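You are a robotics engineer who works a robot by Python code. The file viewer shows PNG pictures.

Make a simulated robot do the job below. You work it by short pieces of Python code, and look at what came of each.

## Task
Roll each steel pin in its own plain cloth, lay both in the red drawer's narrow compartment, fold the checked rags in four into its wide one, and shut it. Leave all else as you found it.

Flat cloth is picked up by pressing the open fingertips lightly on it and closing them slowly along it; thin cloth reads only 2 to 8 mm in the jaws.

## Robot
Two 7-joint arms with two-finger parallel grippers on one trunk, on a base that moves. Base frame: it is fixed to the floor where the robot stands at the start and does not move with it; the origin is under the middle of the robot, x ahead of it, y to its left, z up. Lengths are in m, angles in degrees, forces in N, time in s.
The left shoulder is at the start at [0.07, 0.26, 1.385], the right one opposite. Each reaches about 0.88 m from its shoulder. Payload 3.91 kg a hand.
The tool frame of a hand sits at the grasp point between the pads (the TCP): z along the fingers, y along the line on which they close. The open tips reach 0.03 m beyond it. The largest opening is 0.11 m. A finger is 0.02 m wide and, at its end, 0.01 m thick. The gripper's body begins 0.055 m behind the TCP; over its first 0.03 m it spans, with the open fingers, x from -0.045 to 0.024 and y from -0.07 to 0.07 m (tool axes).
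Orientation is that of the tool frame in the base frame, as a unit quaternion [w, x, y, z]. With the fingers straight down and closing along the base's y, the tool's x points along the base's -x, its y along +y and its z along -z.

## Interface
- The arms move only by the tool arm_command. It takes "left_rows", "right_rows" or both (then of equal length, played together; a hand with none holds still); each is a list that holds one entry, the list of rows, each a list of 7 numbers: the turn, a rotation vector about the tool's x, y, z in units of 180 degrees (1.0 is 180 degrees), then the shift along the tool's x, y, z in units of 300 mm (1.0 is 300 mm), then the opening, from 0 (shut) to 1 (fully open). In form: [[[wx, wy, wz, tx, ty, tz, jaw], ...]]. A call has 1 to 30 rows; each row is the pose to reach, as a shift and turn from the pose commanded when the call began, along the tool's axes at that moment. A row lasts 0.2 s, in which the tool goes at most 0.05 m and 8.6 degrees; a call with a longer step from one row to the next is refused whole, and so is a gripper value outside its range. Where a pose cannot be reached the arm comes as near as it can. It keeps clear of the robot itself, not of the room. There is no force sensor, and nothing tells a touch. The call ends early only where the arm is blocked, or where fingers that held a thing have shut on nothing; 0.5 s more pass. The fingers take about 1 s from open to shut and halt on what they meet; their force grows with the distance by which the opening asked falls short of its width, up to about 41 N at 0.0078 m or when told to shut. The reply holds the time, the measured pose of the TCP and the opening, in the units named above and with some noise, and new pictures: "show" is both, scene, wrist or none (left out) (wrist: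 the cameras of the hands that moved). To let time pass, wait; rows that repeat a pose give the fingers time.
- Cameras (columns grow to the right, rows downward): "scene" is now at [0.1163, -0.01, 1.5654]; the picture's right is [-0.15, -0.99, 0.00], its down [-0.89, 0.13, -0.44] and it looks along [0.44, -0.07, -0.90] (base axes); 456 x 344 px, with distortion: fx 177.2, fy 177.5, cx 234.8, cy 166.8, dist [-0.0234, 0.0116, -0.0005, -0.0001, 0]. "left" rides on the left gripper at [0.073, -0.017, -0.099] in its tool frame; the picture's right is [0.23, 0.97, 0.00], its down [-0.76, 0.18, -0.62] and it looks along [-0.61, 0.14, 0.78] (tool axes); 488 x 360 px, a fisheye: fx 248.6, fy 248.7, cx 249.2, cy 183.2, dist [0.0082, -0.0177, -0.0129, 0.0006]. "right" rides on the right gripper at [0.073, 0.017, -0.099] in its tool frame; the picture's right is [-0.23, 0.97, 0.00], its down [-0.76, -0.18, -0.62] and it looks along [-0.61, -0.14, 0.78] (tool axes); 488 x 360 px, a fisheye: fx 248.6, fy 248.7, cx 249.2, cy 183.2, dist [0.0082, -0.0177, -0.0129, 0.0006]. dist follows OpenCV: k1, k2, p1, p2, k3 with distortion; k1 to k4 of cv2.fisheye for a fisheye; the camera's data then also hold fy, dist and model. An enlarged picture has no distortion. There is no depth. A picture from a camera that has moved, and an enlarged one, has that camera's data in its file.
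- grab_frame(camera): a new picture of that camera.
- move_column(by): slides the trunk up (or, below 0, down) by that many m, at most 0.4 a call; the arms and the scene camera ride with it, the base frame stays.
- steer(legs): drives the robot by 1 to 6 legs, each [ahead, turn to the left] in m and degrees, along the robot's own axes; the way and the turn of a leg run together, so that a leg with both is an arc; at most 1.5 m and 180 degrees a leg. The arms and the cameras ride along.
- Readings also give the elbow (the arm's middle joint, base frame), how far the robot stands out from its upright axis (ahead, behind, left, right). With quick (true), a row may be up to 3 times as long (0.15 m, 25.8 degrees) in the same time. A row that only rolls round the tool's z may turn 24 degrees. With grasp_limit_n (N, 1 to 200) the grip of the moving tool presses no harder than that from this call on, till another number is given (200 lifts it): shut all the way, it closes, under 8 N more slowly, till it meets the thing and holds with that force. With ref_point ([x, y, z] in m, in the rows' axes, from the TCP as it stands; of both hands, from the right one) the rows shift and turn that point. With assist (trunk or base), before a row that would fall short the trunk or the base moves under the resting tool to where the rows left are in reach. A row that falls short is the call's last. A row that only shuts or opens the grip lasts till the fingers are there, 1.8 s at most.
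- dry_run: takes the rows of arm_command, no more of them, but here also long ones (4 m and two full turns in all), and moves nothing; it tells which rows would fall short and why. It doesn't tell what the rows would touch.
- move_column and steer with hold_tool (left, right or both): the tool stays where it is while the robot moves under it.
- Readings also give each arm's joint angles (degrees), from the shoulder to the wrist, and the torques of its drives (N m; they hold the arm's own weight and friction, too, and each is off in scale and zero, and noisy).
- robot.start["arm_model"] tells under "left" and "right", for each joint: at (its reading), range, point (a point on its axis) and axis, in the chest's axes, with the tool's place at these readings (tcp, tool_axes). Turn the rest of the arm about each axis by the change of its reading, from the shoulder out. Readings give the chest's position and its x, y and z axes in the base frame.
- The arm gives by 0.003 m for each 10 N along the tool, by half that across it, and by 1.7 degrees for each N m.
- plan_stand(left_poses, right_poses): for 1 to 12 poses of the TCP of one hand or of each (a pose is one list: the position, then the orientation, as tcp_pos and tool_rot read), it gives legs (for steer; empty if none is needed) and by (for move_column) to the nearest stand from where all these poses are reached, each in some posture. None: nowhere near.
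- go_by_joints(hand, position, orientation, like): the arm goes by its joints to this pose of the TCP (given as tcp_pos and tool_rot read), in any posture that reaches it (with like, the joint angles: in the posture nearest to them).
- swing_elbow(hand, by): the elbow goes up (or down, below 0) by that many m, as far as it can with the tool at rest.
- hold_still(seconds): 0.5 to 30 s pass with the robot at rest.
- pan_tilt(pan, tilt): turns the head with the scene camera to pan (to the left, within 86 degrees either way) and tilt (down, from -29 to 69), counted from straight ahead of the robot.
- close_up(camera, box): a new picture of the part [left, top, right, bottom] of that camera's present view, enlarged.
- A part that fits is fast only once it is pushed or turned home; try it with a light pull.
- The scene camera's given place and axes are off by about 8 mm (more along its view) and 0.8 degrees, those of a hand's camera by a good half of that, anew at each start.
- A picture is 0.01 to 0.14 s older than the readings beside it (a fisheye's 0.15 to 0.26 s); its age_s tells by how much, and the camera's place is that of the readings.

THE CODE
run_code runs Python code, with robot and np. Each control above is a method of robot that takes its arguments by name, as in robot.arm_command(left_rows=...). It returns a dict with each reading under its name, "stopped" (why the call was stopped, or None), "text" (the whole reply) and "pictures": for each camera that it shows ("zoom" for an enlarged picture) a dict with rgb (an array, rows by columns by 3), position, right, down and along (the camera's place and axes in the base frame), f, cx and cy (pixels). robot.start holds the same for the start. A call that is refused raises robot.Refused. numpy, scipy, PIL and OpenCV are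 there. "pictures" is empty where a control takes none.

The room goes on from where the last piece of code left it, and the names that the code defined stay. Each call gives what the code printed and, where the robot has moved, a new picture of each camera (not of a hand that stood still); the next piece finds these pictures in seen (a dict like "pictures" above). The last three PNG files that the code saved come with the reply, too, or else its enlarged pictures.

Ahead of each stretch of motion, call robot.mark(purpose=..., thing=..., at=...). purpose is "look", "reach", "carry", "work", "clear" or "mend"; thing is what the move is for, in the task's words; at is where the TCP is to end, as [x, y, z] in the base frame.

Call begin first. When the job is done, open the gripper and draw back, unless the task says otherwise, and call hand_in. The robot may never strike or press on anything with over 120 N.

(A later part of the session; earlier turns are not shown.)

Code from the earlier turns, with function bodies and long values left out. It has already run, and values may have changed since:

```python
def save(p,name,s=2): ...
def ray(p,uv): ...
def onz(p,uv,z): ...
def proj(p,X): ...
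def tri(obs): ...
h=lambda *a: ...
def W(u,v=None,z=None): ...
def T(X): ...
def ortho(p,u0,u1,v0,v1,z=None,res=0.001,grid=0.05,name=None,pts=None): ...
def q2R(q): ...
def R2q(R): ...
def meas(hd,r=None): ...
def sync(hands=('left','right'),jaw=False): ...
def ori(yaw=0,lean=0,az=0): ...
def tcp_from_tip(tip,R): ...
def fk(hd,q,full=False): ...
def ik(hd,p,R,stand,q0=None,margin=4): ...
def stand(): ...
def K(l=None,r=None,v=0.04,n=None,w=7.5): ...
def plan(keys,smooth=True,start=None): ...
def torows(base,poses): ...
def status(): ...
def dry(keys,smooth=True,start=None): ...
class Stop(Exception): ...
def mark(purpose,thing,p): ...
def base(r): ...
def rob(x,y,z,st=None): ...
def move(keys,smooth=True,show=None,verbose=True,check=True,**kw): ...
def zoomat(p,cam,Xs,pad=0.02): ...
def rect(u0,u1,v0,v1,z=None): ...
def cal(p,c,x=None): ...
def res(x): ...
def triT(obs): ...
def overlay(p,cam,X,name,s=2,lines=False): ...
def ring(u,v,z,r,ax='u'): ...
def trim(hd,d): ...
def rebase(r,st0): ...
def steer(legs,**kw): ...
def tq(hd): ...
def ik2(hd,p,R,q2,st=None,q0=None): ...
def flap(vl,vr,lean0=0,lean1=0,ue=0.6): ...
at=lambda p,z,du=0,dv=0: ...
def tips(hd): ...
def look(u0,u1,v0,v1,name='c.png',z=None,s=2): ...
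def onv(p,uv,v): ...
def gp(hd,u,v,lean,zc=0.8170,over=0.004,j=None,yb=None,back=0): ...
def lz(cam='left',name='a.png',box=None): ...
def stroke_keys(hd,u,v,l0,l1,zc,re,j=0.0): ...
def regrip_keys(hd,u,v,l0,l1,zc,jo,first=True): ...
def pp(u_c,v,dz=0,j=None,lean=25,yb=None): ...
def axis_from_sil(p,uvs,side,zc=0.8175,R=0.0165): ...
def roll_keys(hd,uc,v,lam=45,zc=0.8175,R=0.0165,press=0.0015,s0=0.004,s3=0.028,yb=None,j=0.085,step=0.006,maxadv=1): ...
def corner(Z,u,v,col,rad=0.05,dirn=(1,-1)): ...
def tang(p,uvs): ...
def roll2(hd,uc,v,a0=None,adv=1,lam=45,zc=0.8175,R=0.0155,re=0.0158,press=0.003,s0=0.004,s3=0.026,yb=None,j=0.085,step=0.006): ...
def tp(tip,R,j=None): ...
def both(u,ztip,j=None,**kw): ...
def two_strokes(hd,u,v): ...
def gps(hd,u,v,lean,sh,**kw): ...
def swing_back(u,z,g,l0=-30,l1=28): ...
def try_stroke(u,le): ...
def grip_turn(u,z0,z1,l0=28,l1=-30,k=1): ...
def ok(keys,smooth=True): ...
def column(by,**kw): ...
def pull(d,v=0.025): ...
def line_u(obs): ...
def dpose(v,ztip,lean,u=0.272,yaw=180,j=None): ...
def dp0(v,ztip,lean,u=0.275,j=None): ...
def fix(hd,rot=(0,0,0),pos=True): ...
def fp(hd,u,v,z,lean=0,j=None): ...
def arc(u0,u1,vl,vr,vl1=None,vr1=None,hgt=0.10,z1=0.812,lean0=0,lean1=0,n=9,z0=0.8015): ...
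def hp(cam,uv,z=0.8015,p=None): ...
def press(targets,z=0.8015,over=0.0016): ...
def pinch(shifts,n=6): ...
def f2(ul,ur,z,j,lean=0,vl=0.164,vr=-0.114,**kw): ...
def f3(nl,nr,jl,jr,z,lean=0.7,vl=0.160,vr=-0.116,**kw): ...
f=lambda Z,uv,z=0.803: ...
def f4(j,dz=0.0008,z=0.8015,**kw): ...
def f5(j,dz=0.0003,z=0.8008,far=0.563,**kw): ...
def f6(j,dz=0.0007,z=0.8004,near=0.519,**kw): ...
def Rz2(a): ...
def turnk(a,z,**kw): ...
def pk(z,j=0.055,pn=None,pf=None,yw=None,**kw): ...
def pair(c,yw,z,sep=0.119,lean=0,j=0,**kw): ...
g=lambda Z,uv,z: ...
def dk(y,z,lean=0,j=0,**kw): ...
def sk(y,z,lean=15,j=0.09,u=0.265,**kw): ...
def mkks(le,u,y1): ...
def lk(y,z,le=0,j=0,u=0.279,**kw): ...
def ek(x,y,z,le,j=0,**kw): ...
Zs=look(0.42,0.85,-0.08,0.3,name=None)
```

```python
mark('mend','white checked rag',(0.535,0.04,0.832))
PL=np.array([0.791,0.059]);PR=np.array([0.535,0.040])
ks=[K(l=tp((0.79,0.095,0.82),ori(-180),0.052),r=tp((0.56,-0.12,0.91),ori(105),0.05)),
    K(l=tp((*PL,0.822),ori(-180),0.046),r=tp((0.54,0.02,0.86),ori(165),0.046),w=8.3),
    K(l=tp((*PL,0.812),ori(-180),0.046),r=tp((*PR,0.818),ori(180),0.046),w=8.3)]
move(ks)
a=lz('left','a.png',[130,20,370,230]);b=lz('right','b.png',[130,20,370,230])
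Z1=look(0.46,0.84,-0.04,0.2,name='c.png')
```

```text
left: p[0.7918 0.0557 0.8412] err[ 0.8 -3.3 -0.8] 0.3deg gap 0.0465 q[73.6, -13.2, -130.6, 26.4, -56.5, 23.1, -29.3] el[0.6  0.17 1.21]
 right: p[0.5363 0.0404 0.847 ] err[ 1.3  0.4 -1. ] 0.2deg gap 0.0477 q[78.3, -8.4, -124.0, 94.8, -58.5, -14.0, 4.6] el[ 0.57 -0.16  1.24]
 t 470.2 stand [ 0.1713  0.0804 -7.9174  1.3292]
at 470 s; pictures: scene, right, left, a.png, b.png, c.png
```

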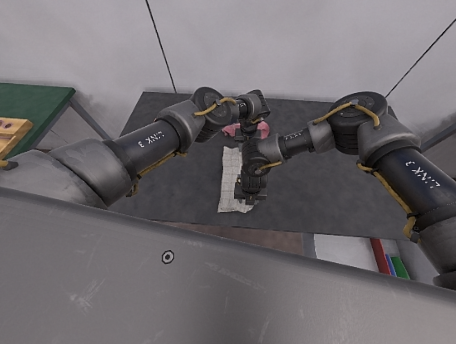

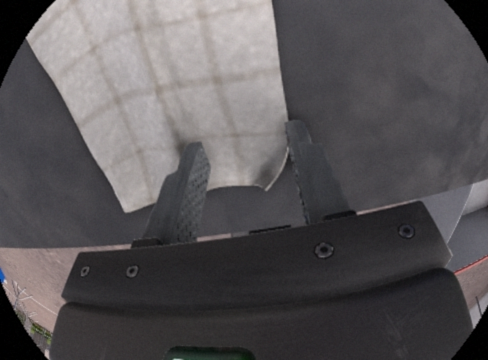

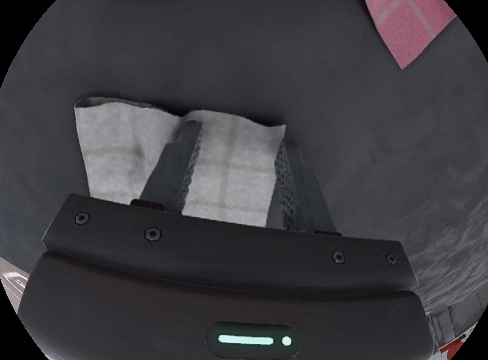

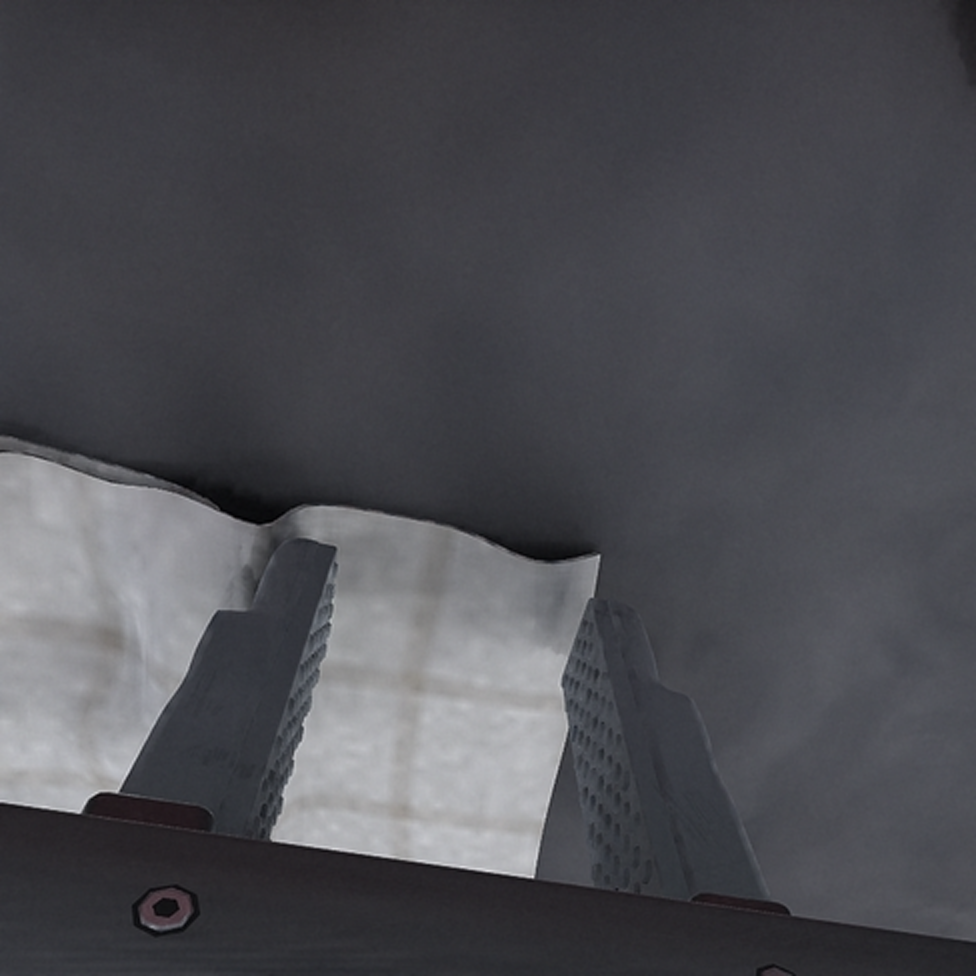

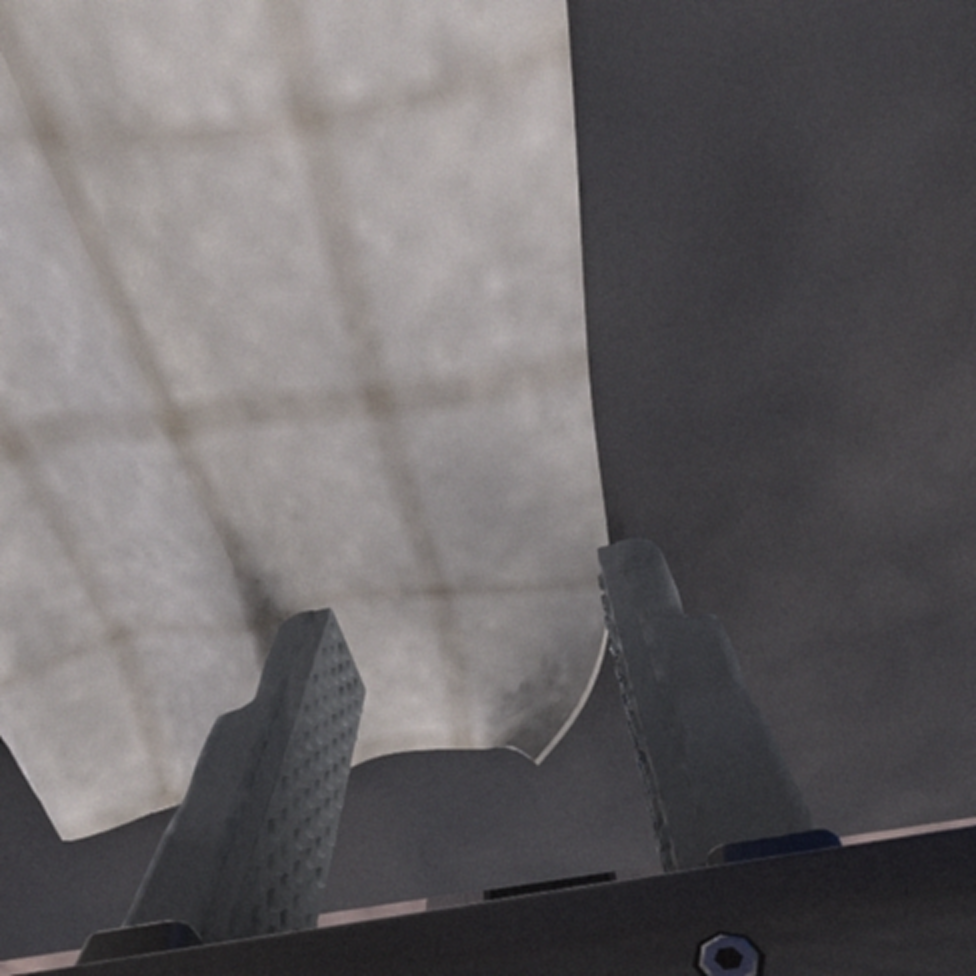

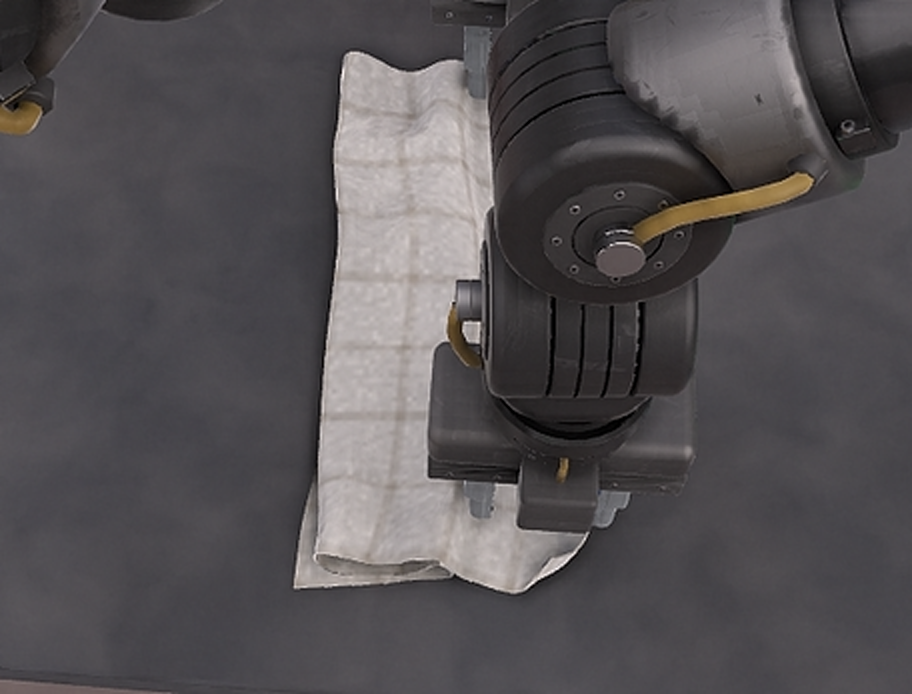

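```python
print('hem L',g(a,(598,555),0.805),g(a,(538,875),0.802),'hem R',g(b,(607,530),0.802),g(b,(585,350),0.802))
PL=np.array([0.791,0.060]);PR=np.array([0.532,0.041])
press({'left':PL,'right':PR},z=0.8015,over=0.0016)
pinch({'left':(0,0,0),'right':(0,0,0)},n=9)
a=lz('left','a.png',[130,20,370,230]);b=lz('right','b.png',[130,20,370,230])
def Lp(H,phi,s,hh,sep,yl,yr,lean=0,j=0,**kw):
    """H: middle of the hem line; phi: direction right->left hand; s along the last travel (phi-90); hh tip height over the bench"""
    e=np.array([np.cos(np.radians(phi)),np.sin(np.radians(phi))]);t=np.array([e[1],-e[0]]);c=np.array(H)+s*t
    return K(l=tp((*(c+e*sep/2),0.8005+hh),ori(phi+yl,lean,phi-90),j),r=tp((*(c-e*sep/2),0.8005+hh),ori(phi+yr,lean,phi-90),j),**kw)
for phi in (121,110):
  for s,hh in ((0.05,0.285),(-0.06,0.205),(-0.165,0.12),(-0.05,0.002)):
    k=Lp((0.69,0.06),phi,s,hh,0.258,-180,180)
    print(phi,s,hh,k['left'][0].round(2),ik('left',k['left'][0],k['left'][1],stand(),[80,10,-115,100,-65,-10,140])[:3],k['right'][0].round(2),ik('right',k['right'][0],k['right'][1],stand(),[80,10,-115,100,-65,-10,-120])[:3])
```

```text
hem L [0.808 0.034 0.805] [0.714 0.02  0.802] hem R [0.541 0.014 0.802] [0.574 0.013 0.802]
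give {'left': 2.0, 'right': 1.7}
gap {'left': 0.0022, 'right': 0.0022}
121 0.05 0.285 [0.67 0.2  1.12] (array([ 108.,   27., -106.,  115.,  -76.,   11.,  126.]), 0.0, 0.0) [ 0.8  -0.02  1.12] (array([ 105.,  -13., -127.,   46.,  -70.,   39., -158.]), 0.0, 0.0)
121 -0.06 0.205 [0.57 0.14 1.04] (array([  99.,   15., -109.,  126.,  -72.,   -3.,  148.]), 0.0, 0.0) [ 0.71 -0.08  1.04] (array([  98.,    8., -111.,   85.,  -70.,   10., -142.]), 0.0, 0.0)
121 -0.165 0.12 [0.48 0.09 0.95] (array([  86.,   -1., -114.,  125.,  -73.,  -17.,  164.]), 0.0, 0.0) [ 0.62 -0.14  0.95] (array([  90.,   20., -115.,  105.,  -66.,   -6., -135.]), 0.0, 0.0)
121 -0.05 0.002 [0.58 0.14 0.83] (array([  75.,   13., -121.,  102.,  -58.,  -21.,  126.]), 0.0, 0.0) [ 0.71 -0.08  0.83] (array([  79.,   -1., -127.,   60.,  -52.,    7., -152.]), 0.0, 0.0)
110 0.05 0.285 [0.69 0.2  1.12] (array([ 108.,   26., -108.,  108.,  -76.,   12.,  109.]), 0.0, 0.0) [ 0.78 -0.04  1.12] (array([ 106.,   -6., -119.,   57.,  -72.,   30., -144.]), 0.0, 0.0)
110 -0.06 0.205 [0.59 0.16 1.04] (array([  99.,   19., -110.,  125.,  -72.,   -2.,  132.]), 0.0, 0.0) [ 0.68 -0.08  1.04] (array([  97.,   11., -108.,   93.,  -73.,    6., -126.]), 0.0, 0.0)
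110 -0.165 0.12 [0.49 0.12 0.95] (array([  87.,    4., -116.,  130.,  -72.,  -19.,  151.]), 0.0, 0.0) [ 0.58 -0.12  0.95] (array([  88.,   19., -113.,  112.,  -68.,  -10., -116.]), 0.0, 0.0)
110 -0.05 0.002 [0.6  0.16 0.83] (array([  77.,   15., -124.,  101.,  -55.,  -19.,  111.]), 0.0, 0.0) [ 0.69 -0.08  0.83] (array([  77.,    3., -121.,   68.,  -56.,   -1., -139.]), 0.0, 0.0)
at 476 s; pictures: scene, right, left, a.png, b.png
```

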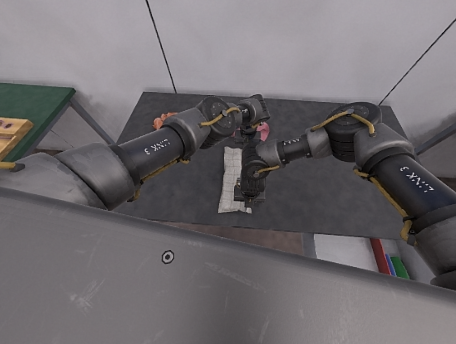

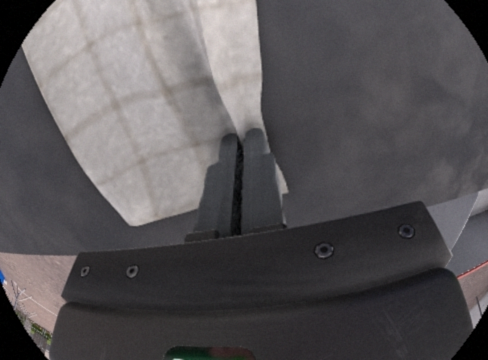

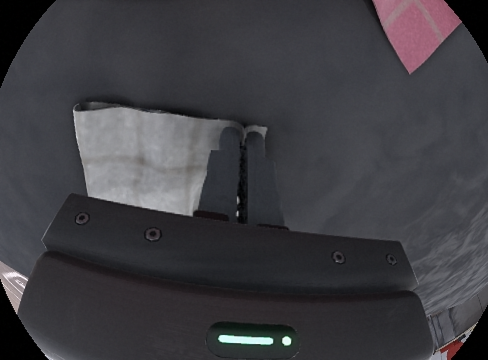

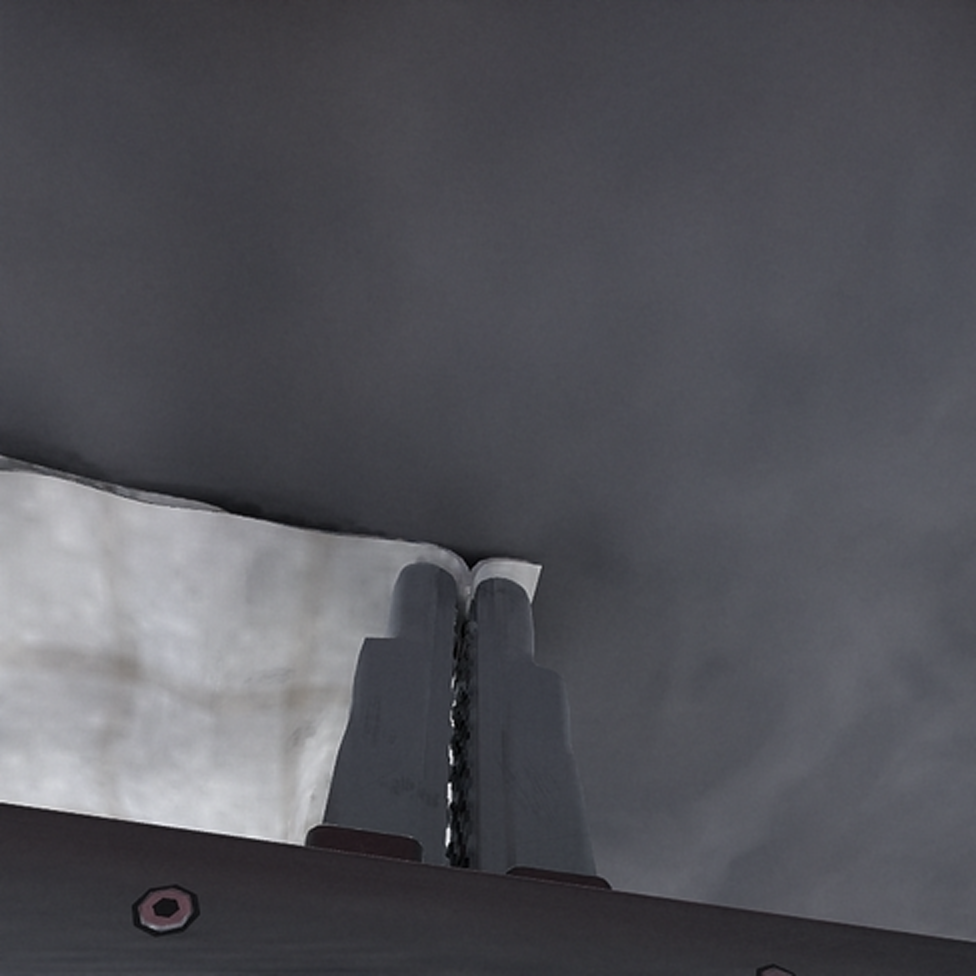

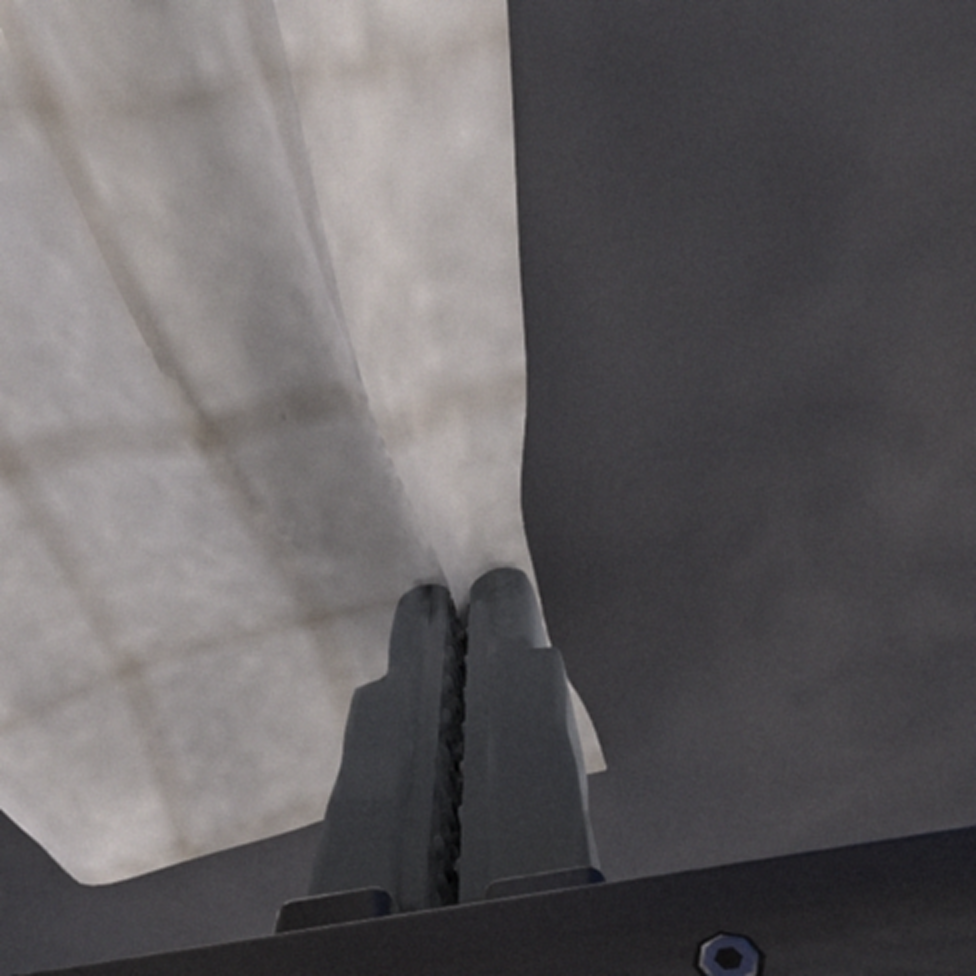

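```python
PHI=118;HH=np.array([0.70,0.06]);SEP=0.258
def Lc(c,phi,hh,**kw): return Lp(c,phi,0,hh,SEP,-182,178,**kw)
def Ls(s,hh,**kw): return Lp(HH,PHI,s,hh,SEP,-182,178,**kw)
ks=[Lc((0.662,0.054),4,0.035,n=2),Lc((0.662,0.065),15,0.13),Lc((0.675,0.065),48,0.23),Lc((0.70,0.07),85,0.29),Ls(0.04,0.298)]
move(ks)
Z1=look(0.55,0.9,-0.15,0.3,z=0.93,name='c.png')
a=lz('left','a.png',[90,0,410,240]);b=lz('right','b.png',[90,0,410,240])
```

```text
left: p[0.676  0.1916 1.1267] err[ 1.3 -1.1 -1.8] 0.6deg gap 0.0022 q[113.1, 25.2, -112.2, 112.9, -70.6, 14.6, 120.4] el[0.62 0.42 1.46]
 right: p[ 0.7976 -0.0352  1.1269] err[ 1.8 -0.  -1.6] 0.1deg gap 0.0022 q[111.4, -11.6, -135.7, 55.7, -56.8, 44.3, -141.8] el[ 0.56 -0.14  1.44]
 t 480.0 stand [ 0.1715  0.0811 -7.9229  1.3291]
at 482 s; pictures: scene, right, left, c.png, a.png, b.png
```

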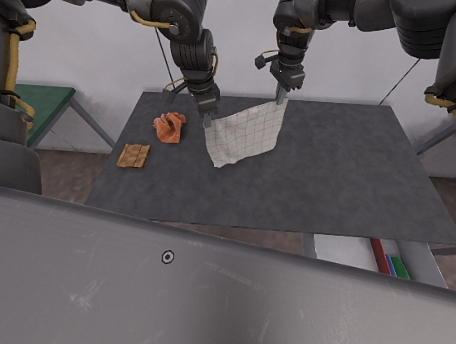

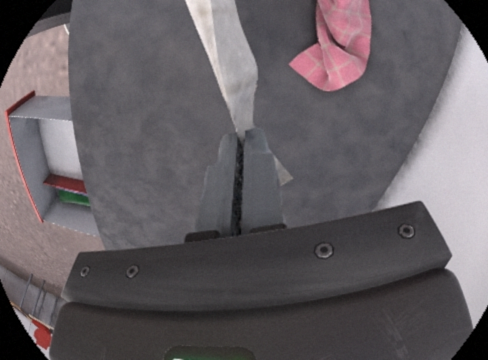

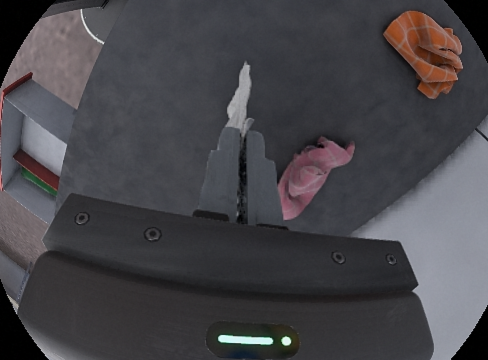

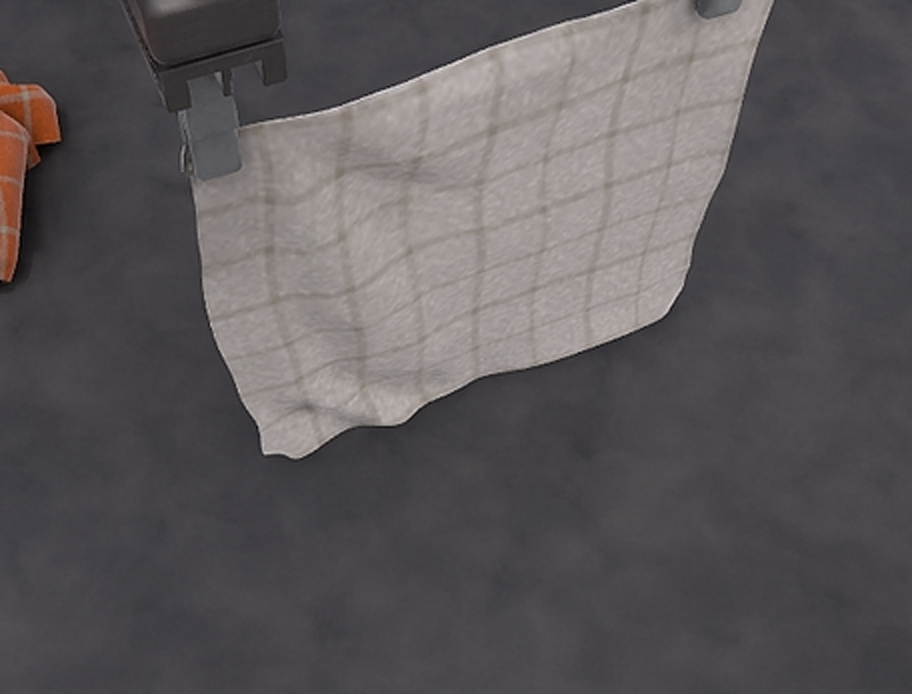

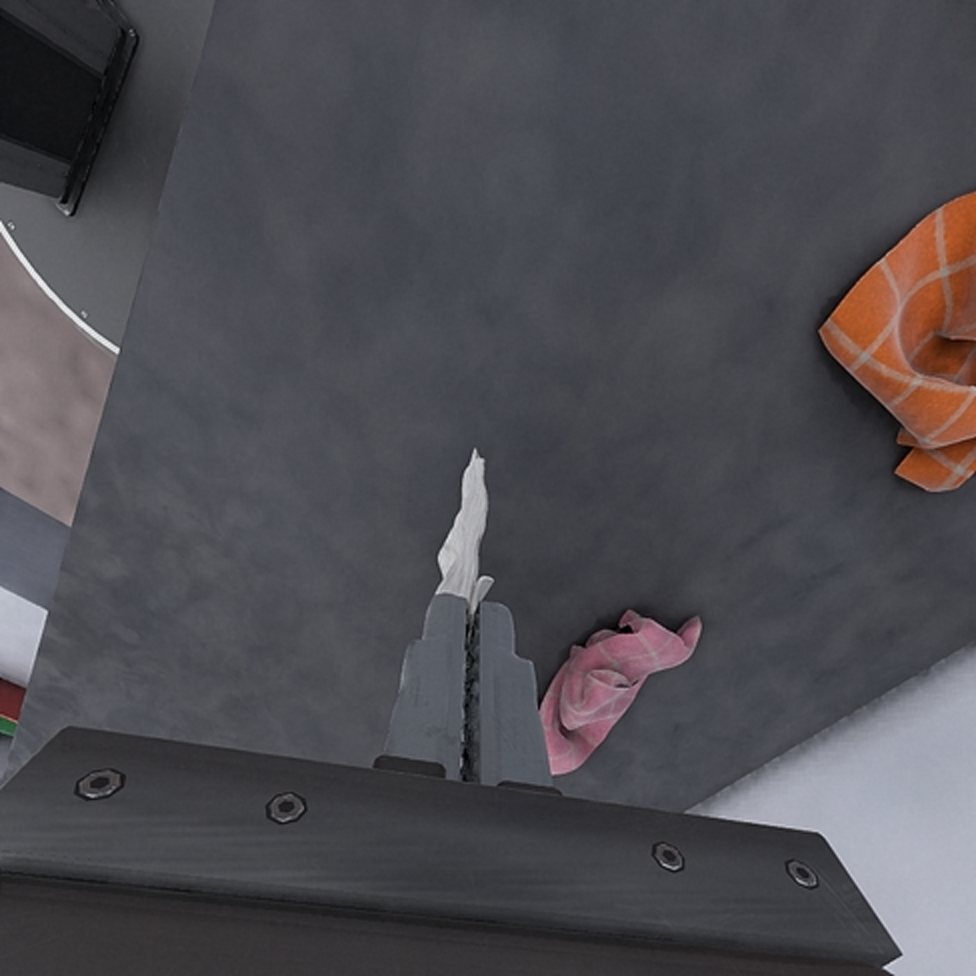

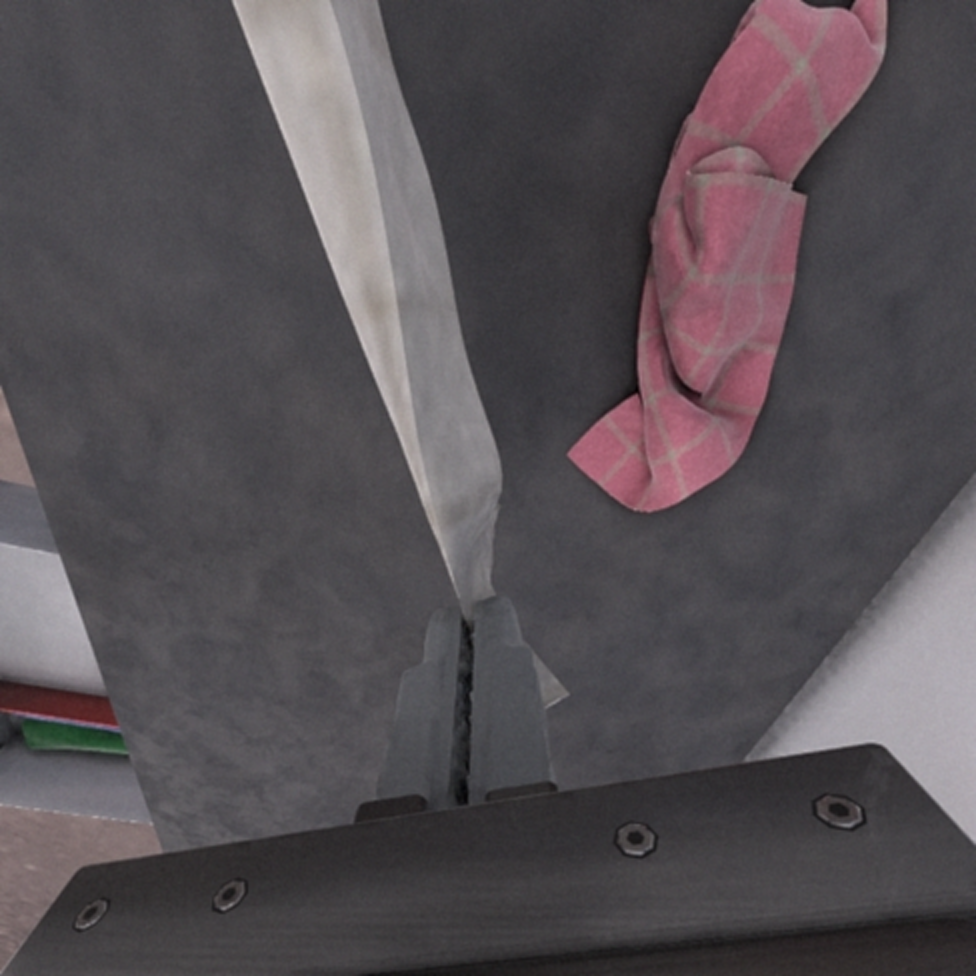

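```python
PK={'r1':lz('right',None,[275,-0,395,110]),'l1':lz('left',None,[265,120,365,225])}
OG={'l1':lz('left',None,[370,0,475,110])}
move([Ls(0.02,0.272,n=2),Ls(-0.03,0.24,v=0.03),Ls(-0.10,0.18,v=0.03),Ls(-0.165,0.125,v=0.03)])
Z1=look(0.45,0.85,-0.2,0.3,z=0.82,name='c.png')
a=lz('left','a.png',[110,0,450,240]);b=lz('right','b.png',[110,0,450,280])
```

```text
left: p[0.4945 0.0919 0.9549] err[ 0.7 -4.5 -0.6] 0.5deg gap 0.0022 q[89.3, -0.2, -116.8, 125.6, -67.7, -16.0, 157.0] el[0.65 0.25 1.31]
 right: p[ 0.6165 -0.1323  0.9537] err[ 1.6 -0.9 -1.8] 0.4deg gap 0.0022 q[96.4, 16.1, -125.6, 106.1, -55.5, -2.8, -126.7] el[ 0.56 -0.32  1.35]
 t 485.6 stand [ 0.1713  0.0795 -7.9229  1.33  ]
at 486 s; pictures: scene, right, left, c.png, a.png, b.png
```

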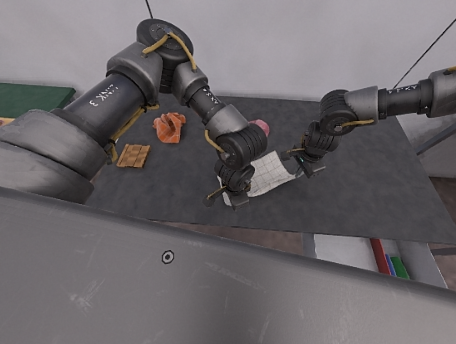

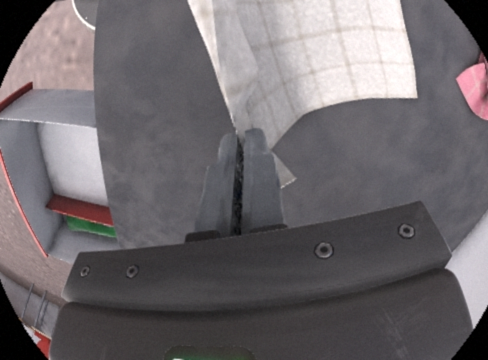

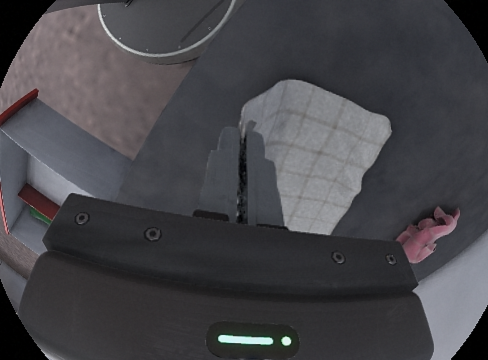

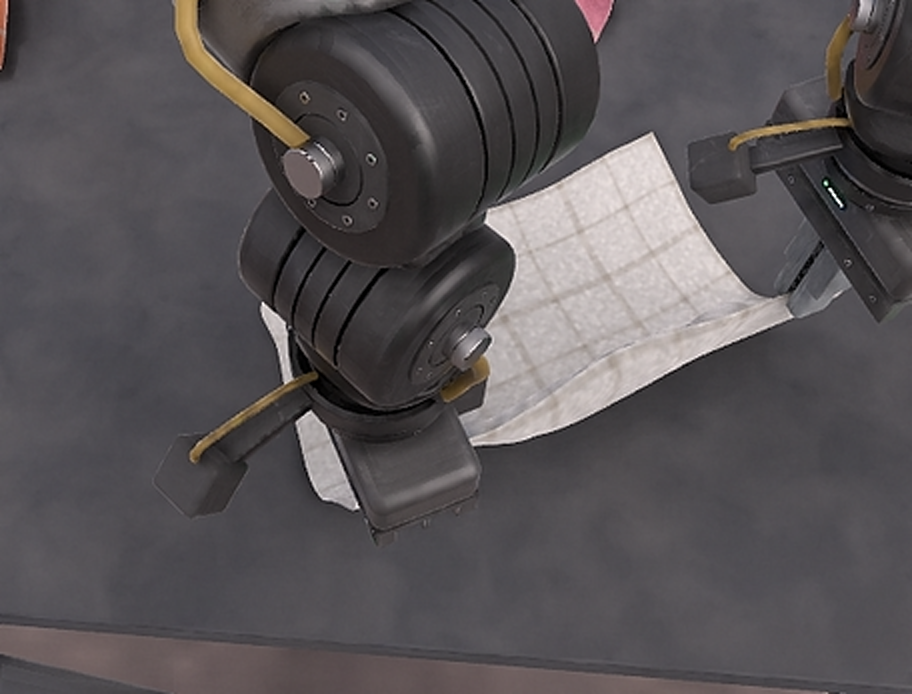

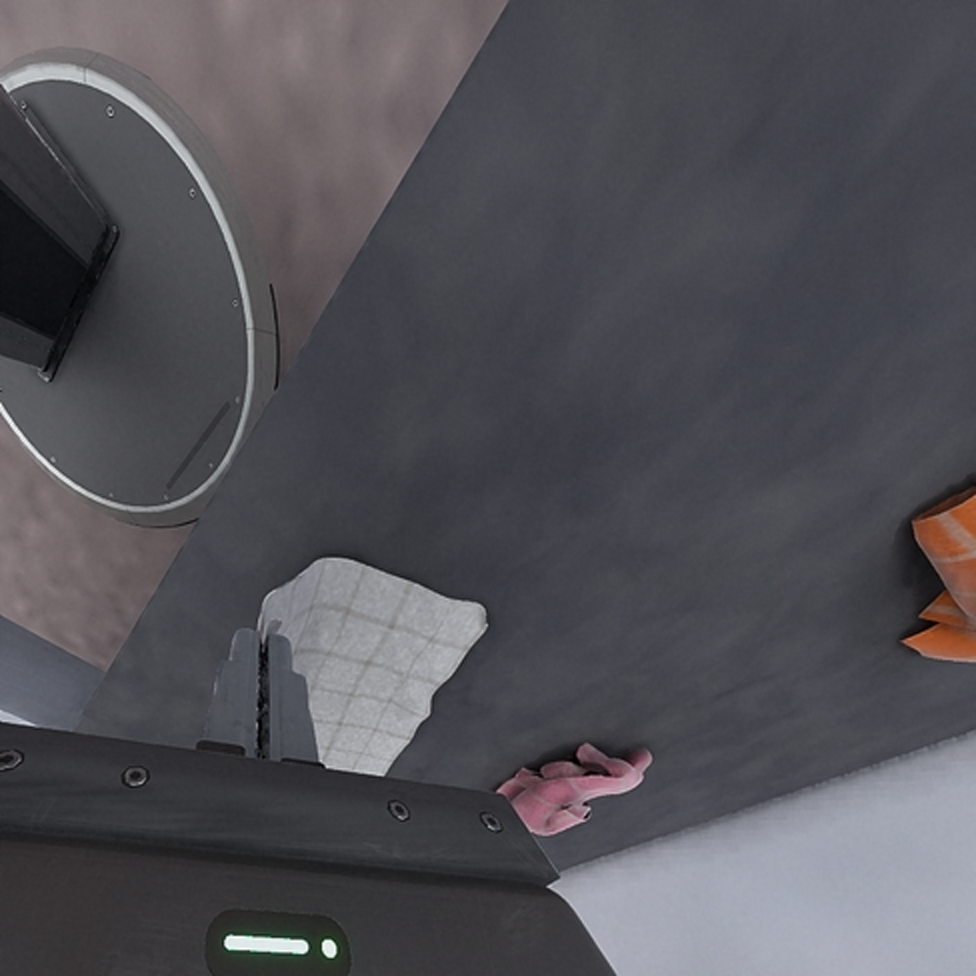

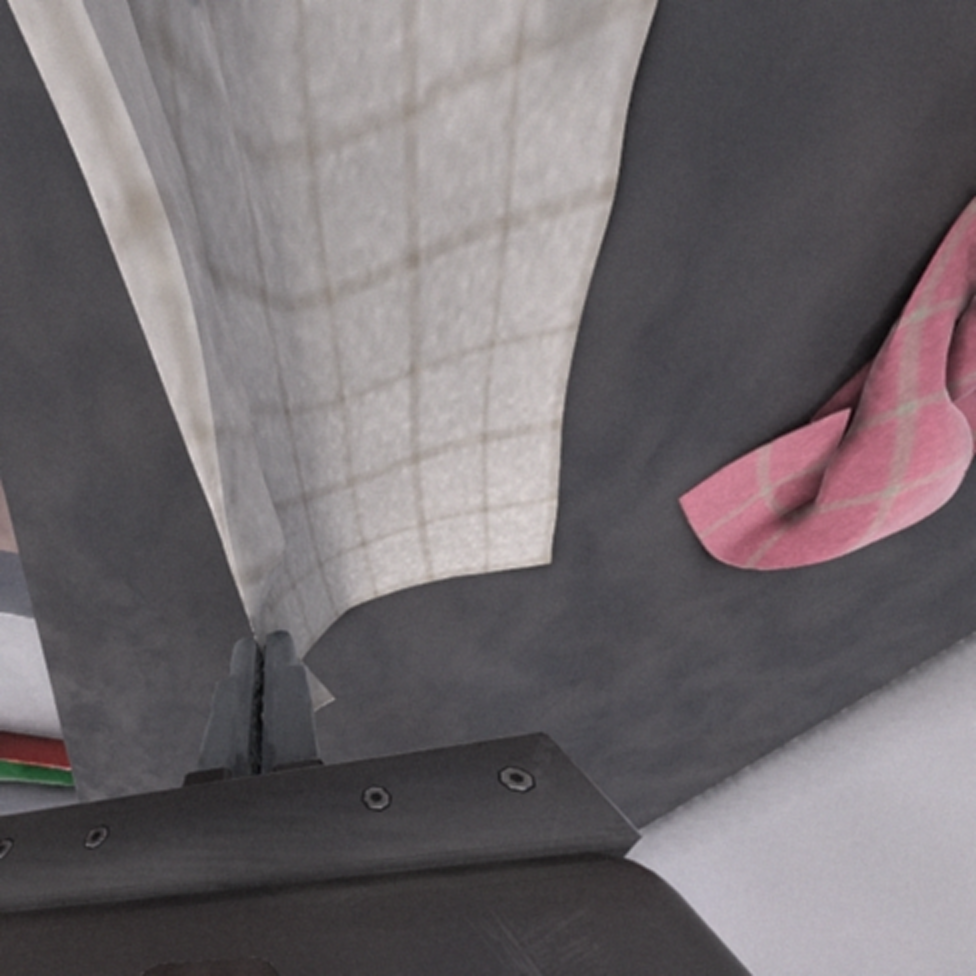

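```python
def se(p,H=None,phi=None):
    H=HH if H is None else H;phi=PHI if phi is None else phi
    e=np.array([np.cos(np.radians(phi)),np.sin(np.radians(phi))]);t=np.array([e[1],-e[0]]);d=np.array(p[:2])-H
    return np.array([d@t,d@e]).round(3)
a2=lz('left','a.png',[260,60,410,240])
for nm,Z,uv in [('Rcorner',b,(551,563)),('Rcorner head',Z1,(652,132)),('hem',b,(565,400)),('hem',b,(616,185)),('hem',b,(657,0)),('Redge',b,(425,582)),('Lcorner',a,(487,615)),('Lhem',a,(435,700)),('Ledge',a,(380,570))]:
    print(nm,g(Z,uv,0.802),se(g(Z,uv,0.802)))
```

```text
Rcorner [ 0.815 -0.085  0.802] [ 0.033 -0.182]
Rcorner head [ 0.813 -0.087  0.802] [ 0.031 -0.183]
hem [ 0.759 -0.007  0.802] [ 0.021 -0.087]
hem [0.729 0.056 0.802] [ 0.024 -0.017]
hem [0.711 0.091 0.802] [0.024 0.022]
Redge [ 0.732 -0.117  0.802] [-0.055 -0.171]
Lcorner [0.658 0.178 0.802] [0.018 0.124]
Lhem [0.702 0.1   0.802] [0.021 0.034]
Ledge [0.562 0.146 0.802] [-0.081  0.141]
at 486 s; pictures: a.png
```

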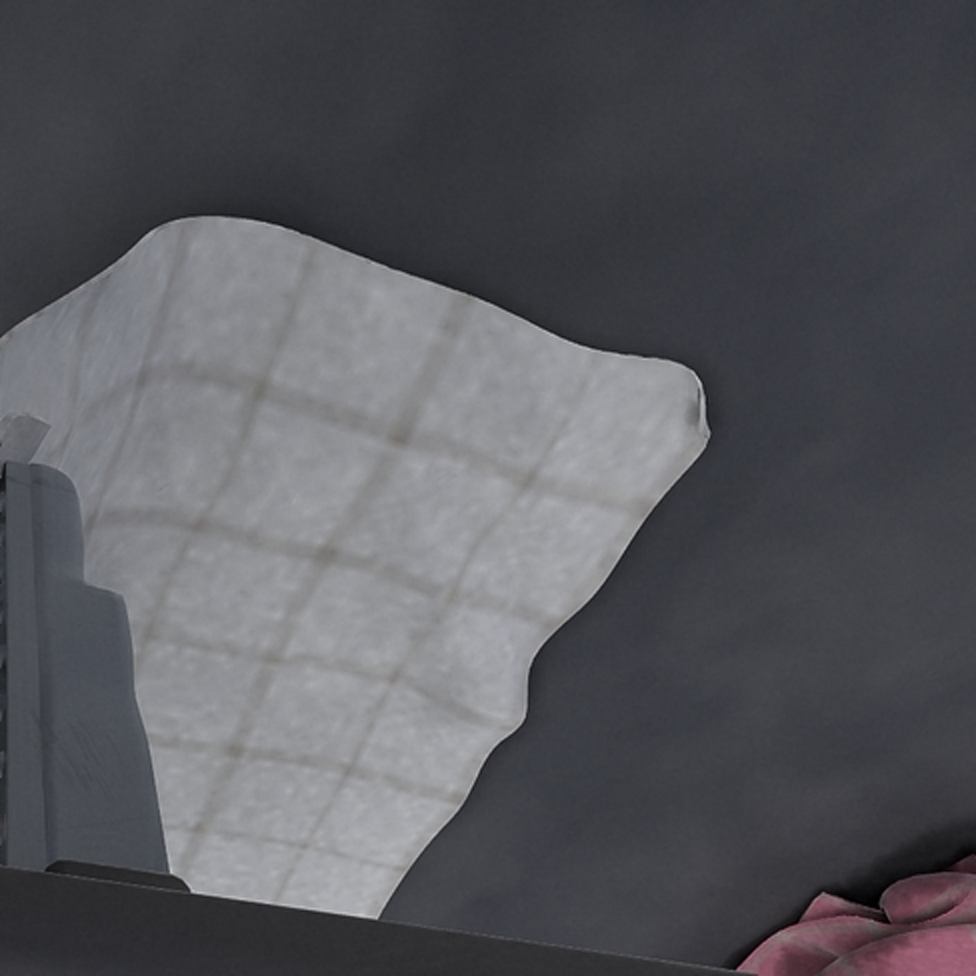

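```python
mark('work','white checked rag',(0.72,-0.08,0.835))
e_=np.array([np.cos(np.radians(PHI)),np.sin(np.radians(PHI))])
def Ls2(s,hh,de=-0.009,**kw): return Lp(HH+de*e_,PHI,s,hh,SEP,-182,178,**kw)
move([Ls2(-0.135,0.122,-0.002,n=2),Ls2(-0.095,0.098,-0.005,v=0.025),Ls2(-0.06,0.062,v=0.025),Ls2(-0.038,0.022,v=0.025),Ls2(-0.034,0.007,n=2)])
Z1=look(0.45,0.85,-0.2,0.3,z=0.81,name='c.png')
a=lz('left','a.png',[60,0,450,260]);b=lz('right','b.png',[60,0,450,280])
```

```text
left: p[0.6137 0.146  0.8366] err[ 0.  -4.  -0.9] 0.6deg gap 0.0025 q[79.1, 12.5, -125.2, 97.8, -53.4, -15.2, 117.8] el[0.65 0.33 1.24]
 right: p[ 0.7367 -0.0785  0.8364] err[ 1.9 -0.7 -1.1] 0.3deg gap 0.0022 q[79.7, -4.1, -132.6, 54.1, -48.8, 14.1, -146.3] el[ 0.57 -0.19  1.24]
 t 488.6 stand [ 0.1713  0.0806 -7.9229  1.3298]
at 489 s; pictures: scene, right, left, c.png, a.png, b.png
```

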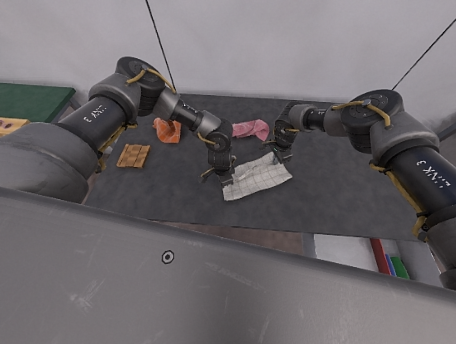

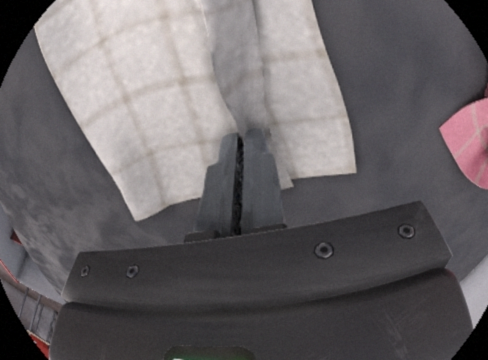

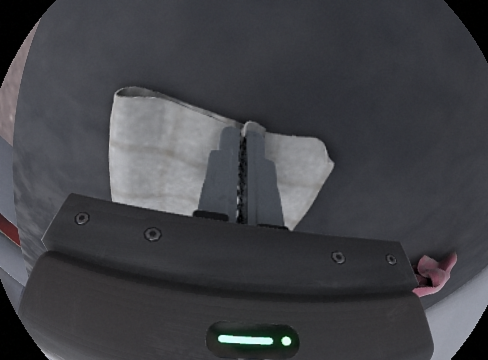

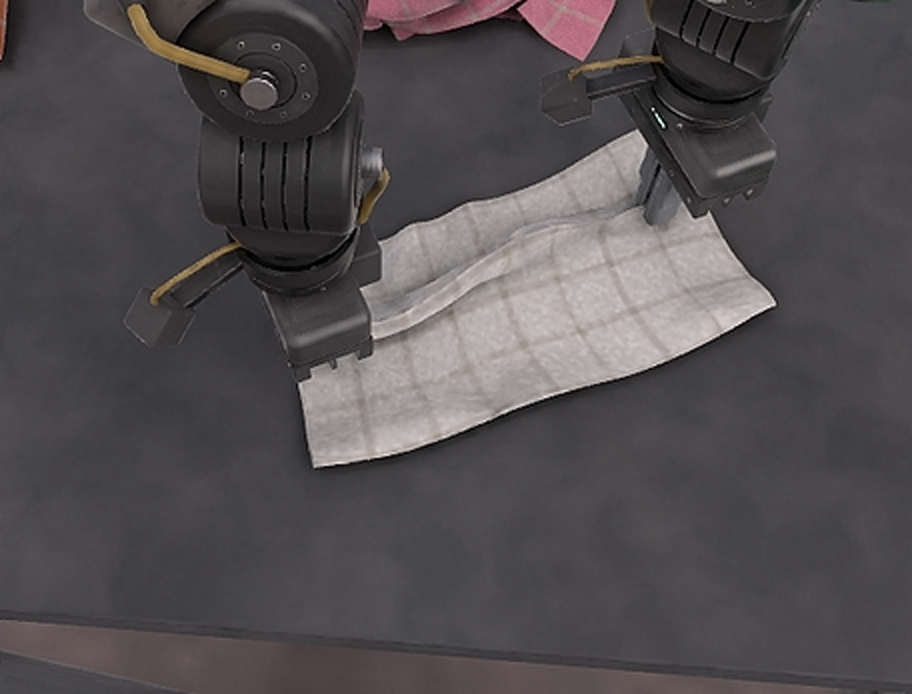

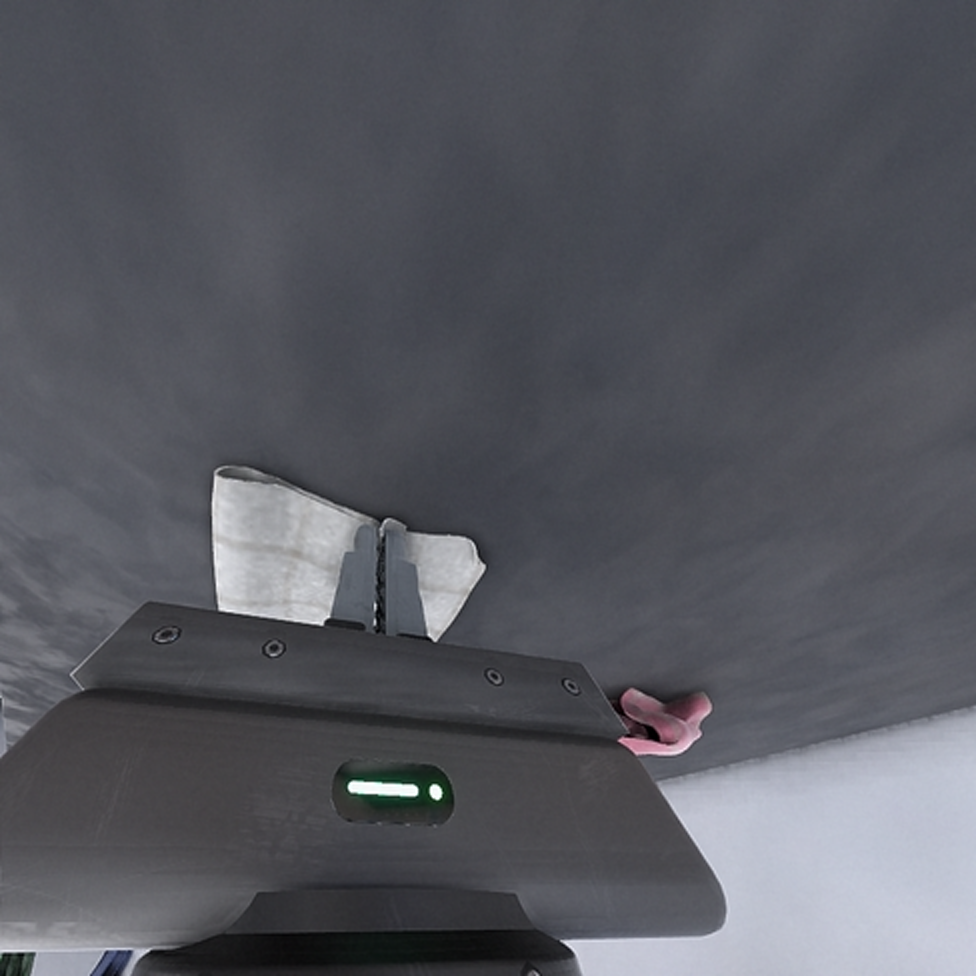

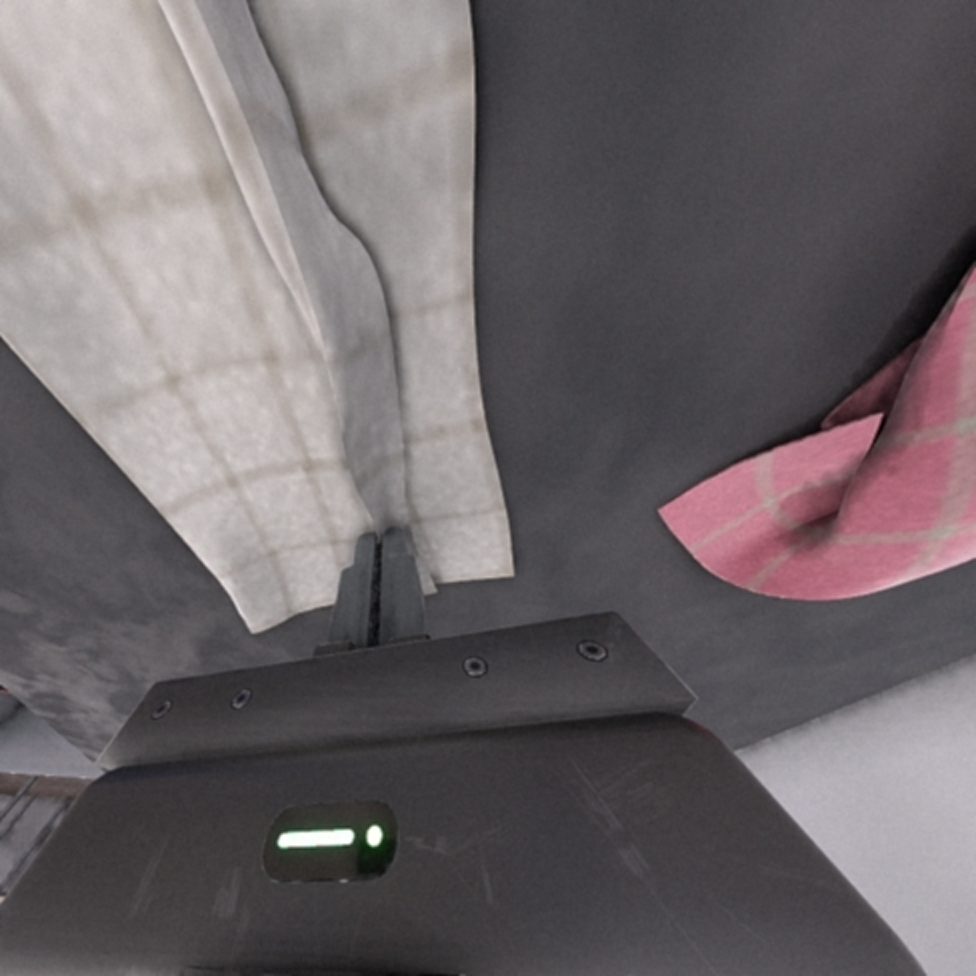

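```python
move([Ls2(-0.034,0.002,n=1),Ls2(-0.034+0.023,0.002,j=0.046,n=7)],smooth=False)
move([Ls2(-0.011,0.02,j=0.05,n=1),Ls2(-0.02,0.055,j=0.052,n=2)],smooth=False,verbose=False)
Zs=look(0.44,0.85,-0.2,0.28,name=None);ortho(Zs,0.46,0.86,-0.2,0.26,z=0.803,res=0.0005,name='c.png');
a=lz('left','a.png',[90,20,400,260]);b=lz('right','b.png',[90,20,400,260])
```

```text
left: p[0.6328 0.156  0.8342] err[-1.1 -4.8  1.7] 0.8deg gap 0.0453 q[79.2, 14.0, -125.3, 95.0, -52.4, -13.8, 114.0] el[0.65 0.35 1.24]
 right: p[ 0.7557 -0.0677  0.8326] err[ 0.6 -0.7  0.1] 0.4deg gap 0.0459 q[77.3, -9.1, -135.8, 42.6, -48.5, 20.7, -149.1] el[ 0.57 -0.16  1.23]
 t 490.7 stand [ 0.17    0.0801 -7.9174  1.3297]
at 492 s; pictures: scene, right, left, c.png, a.png, b.png
```

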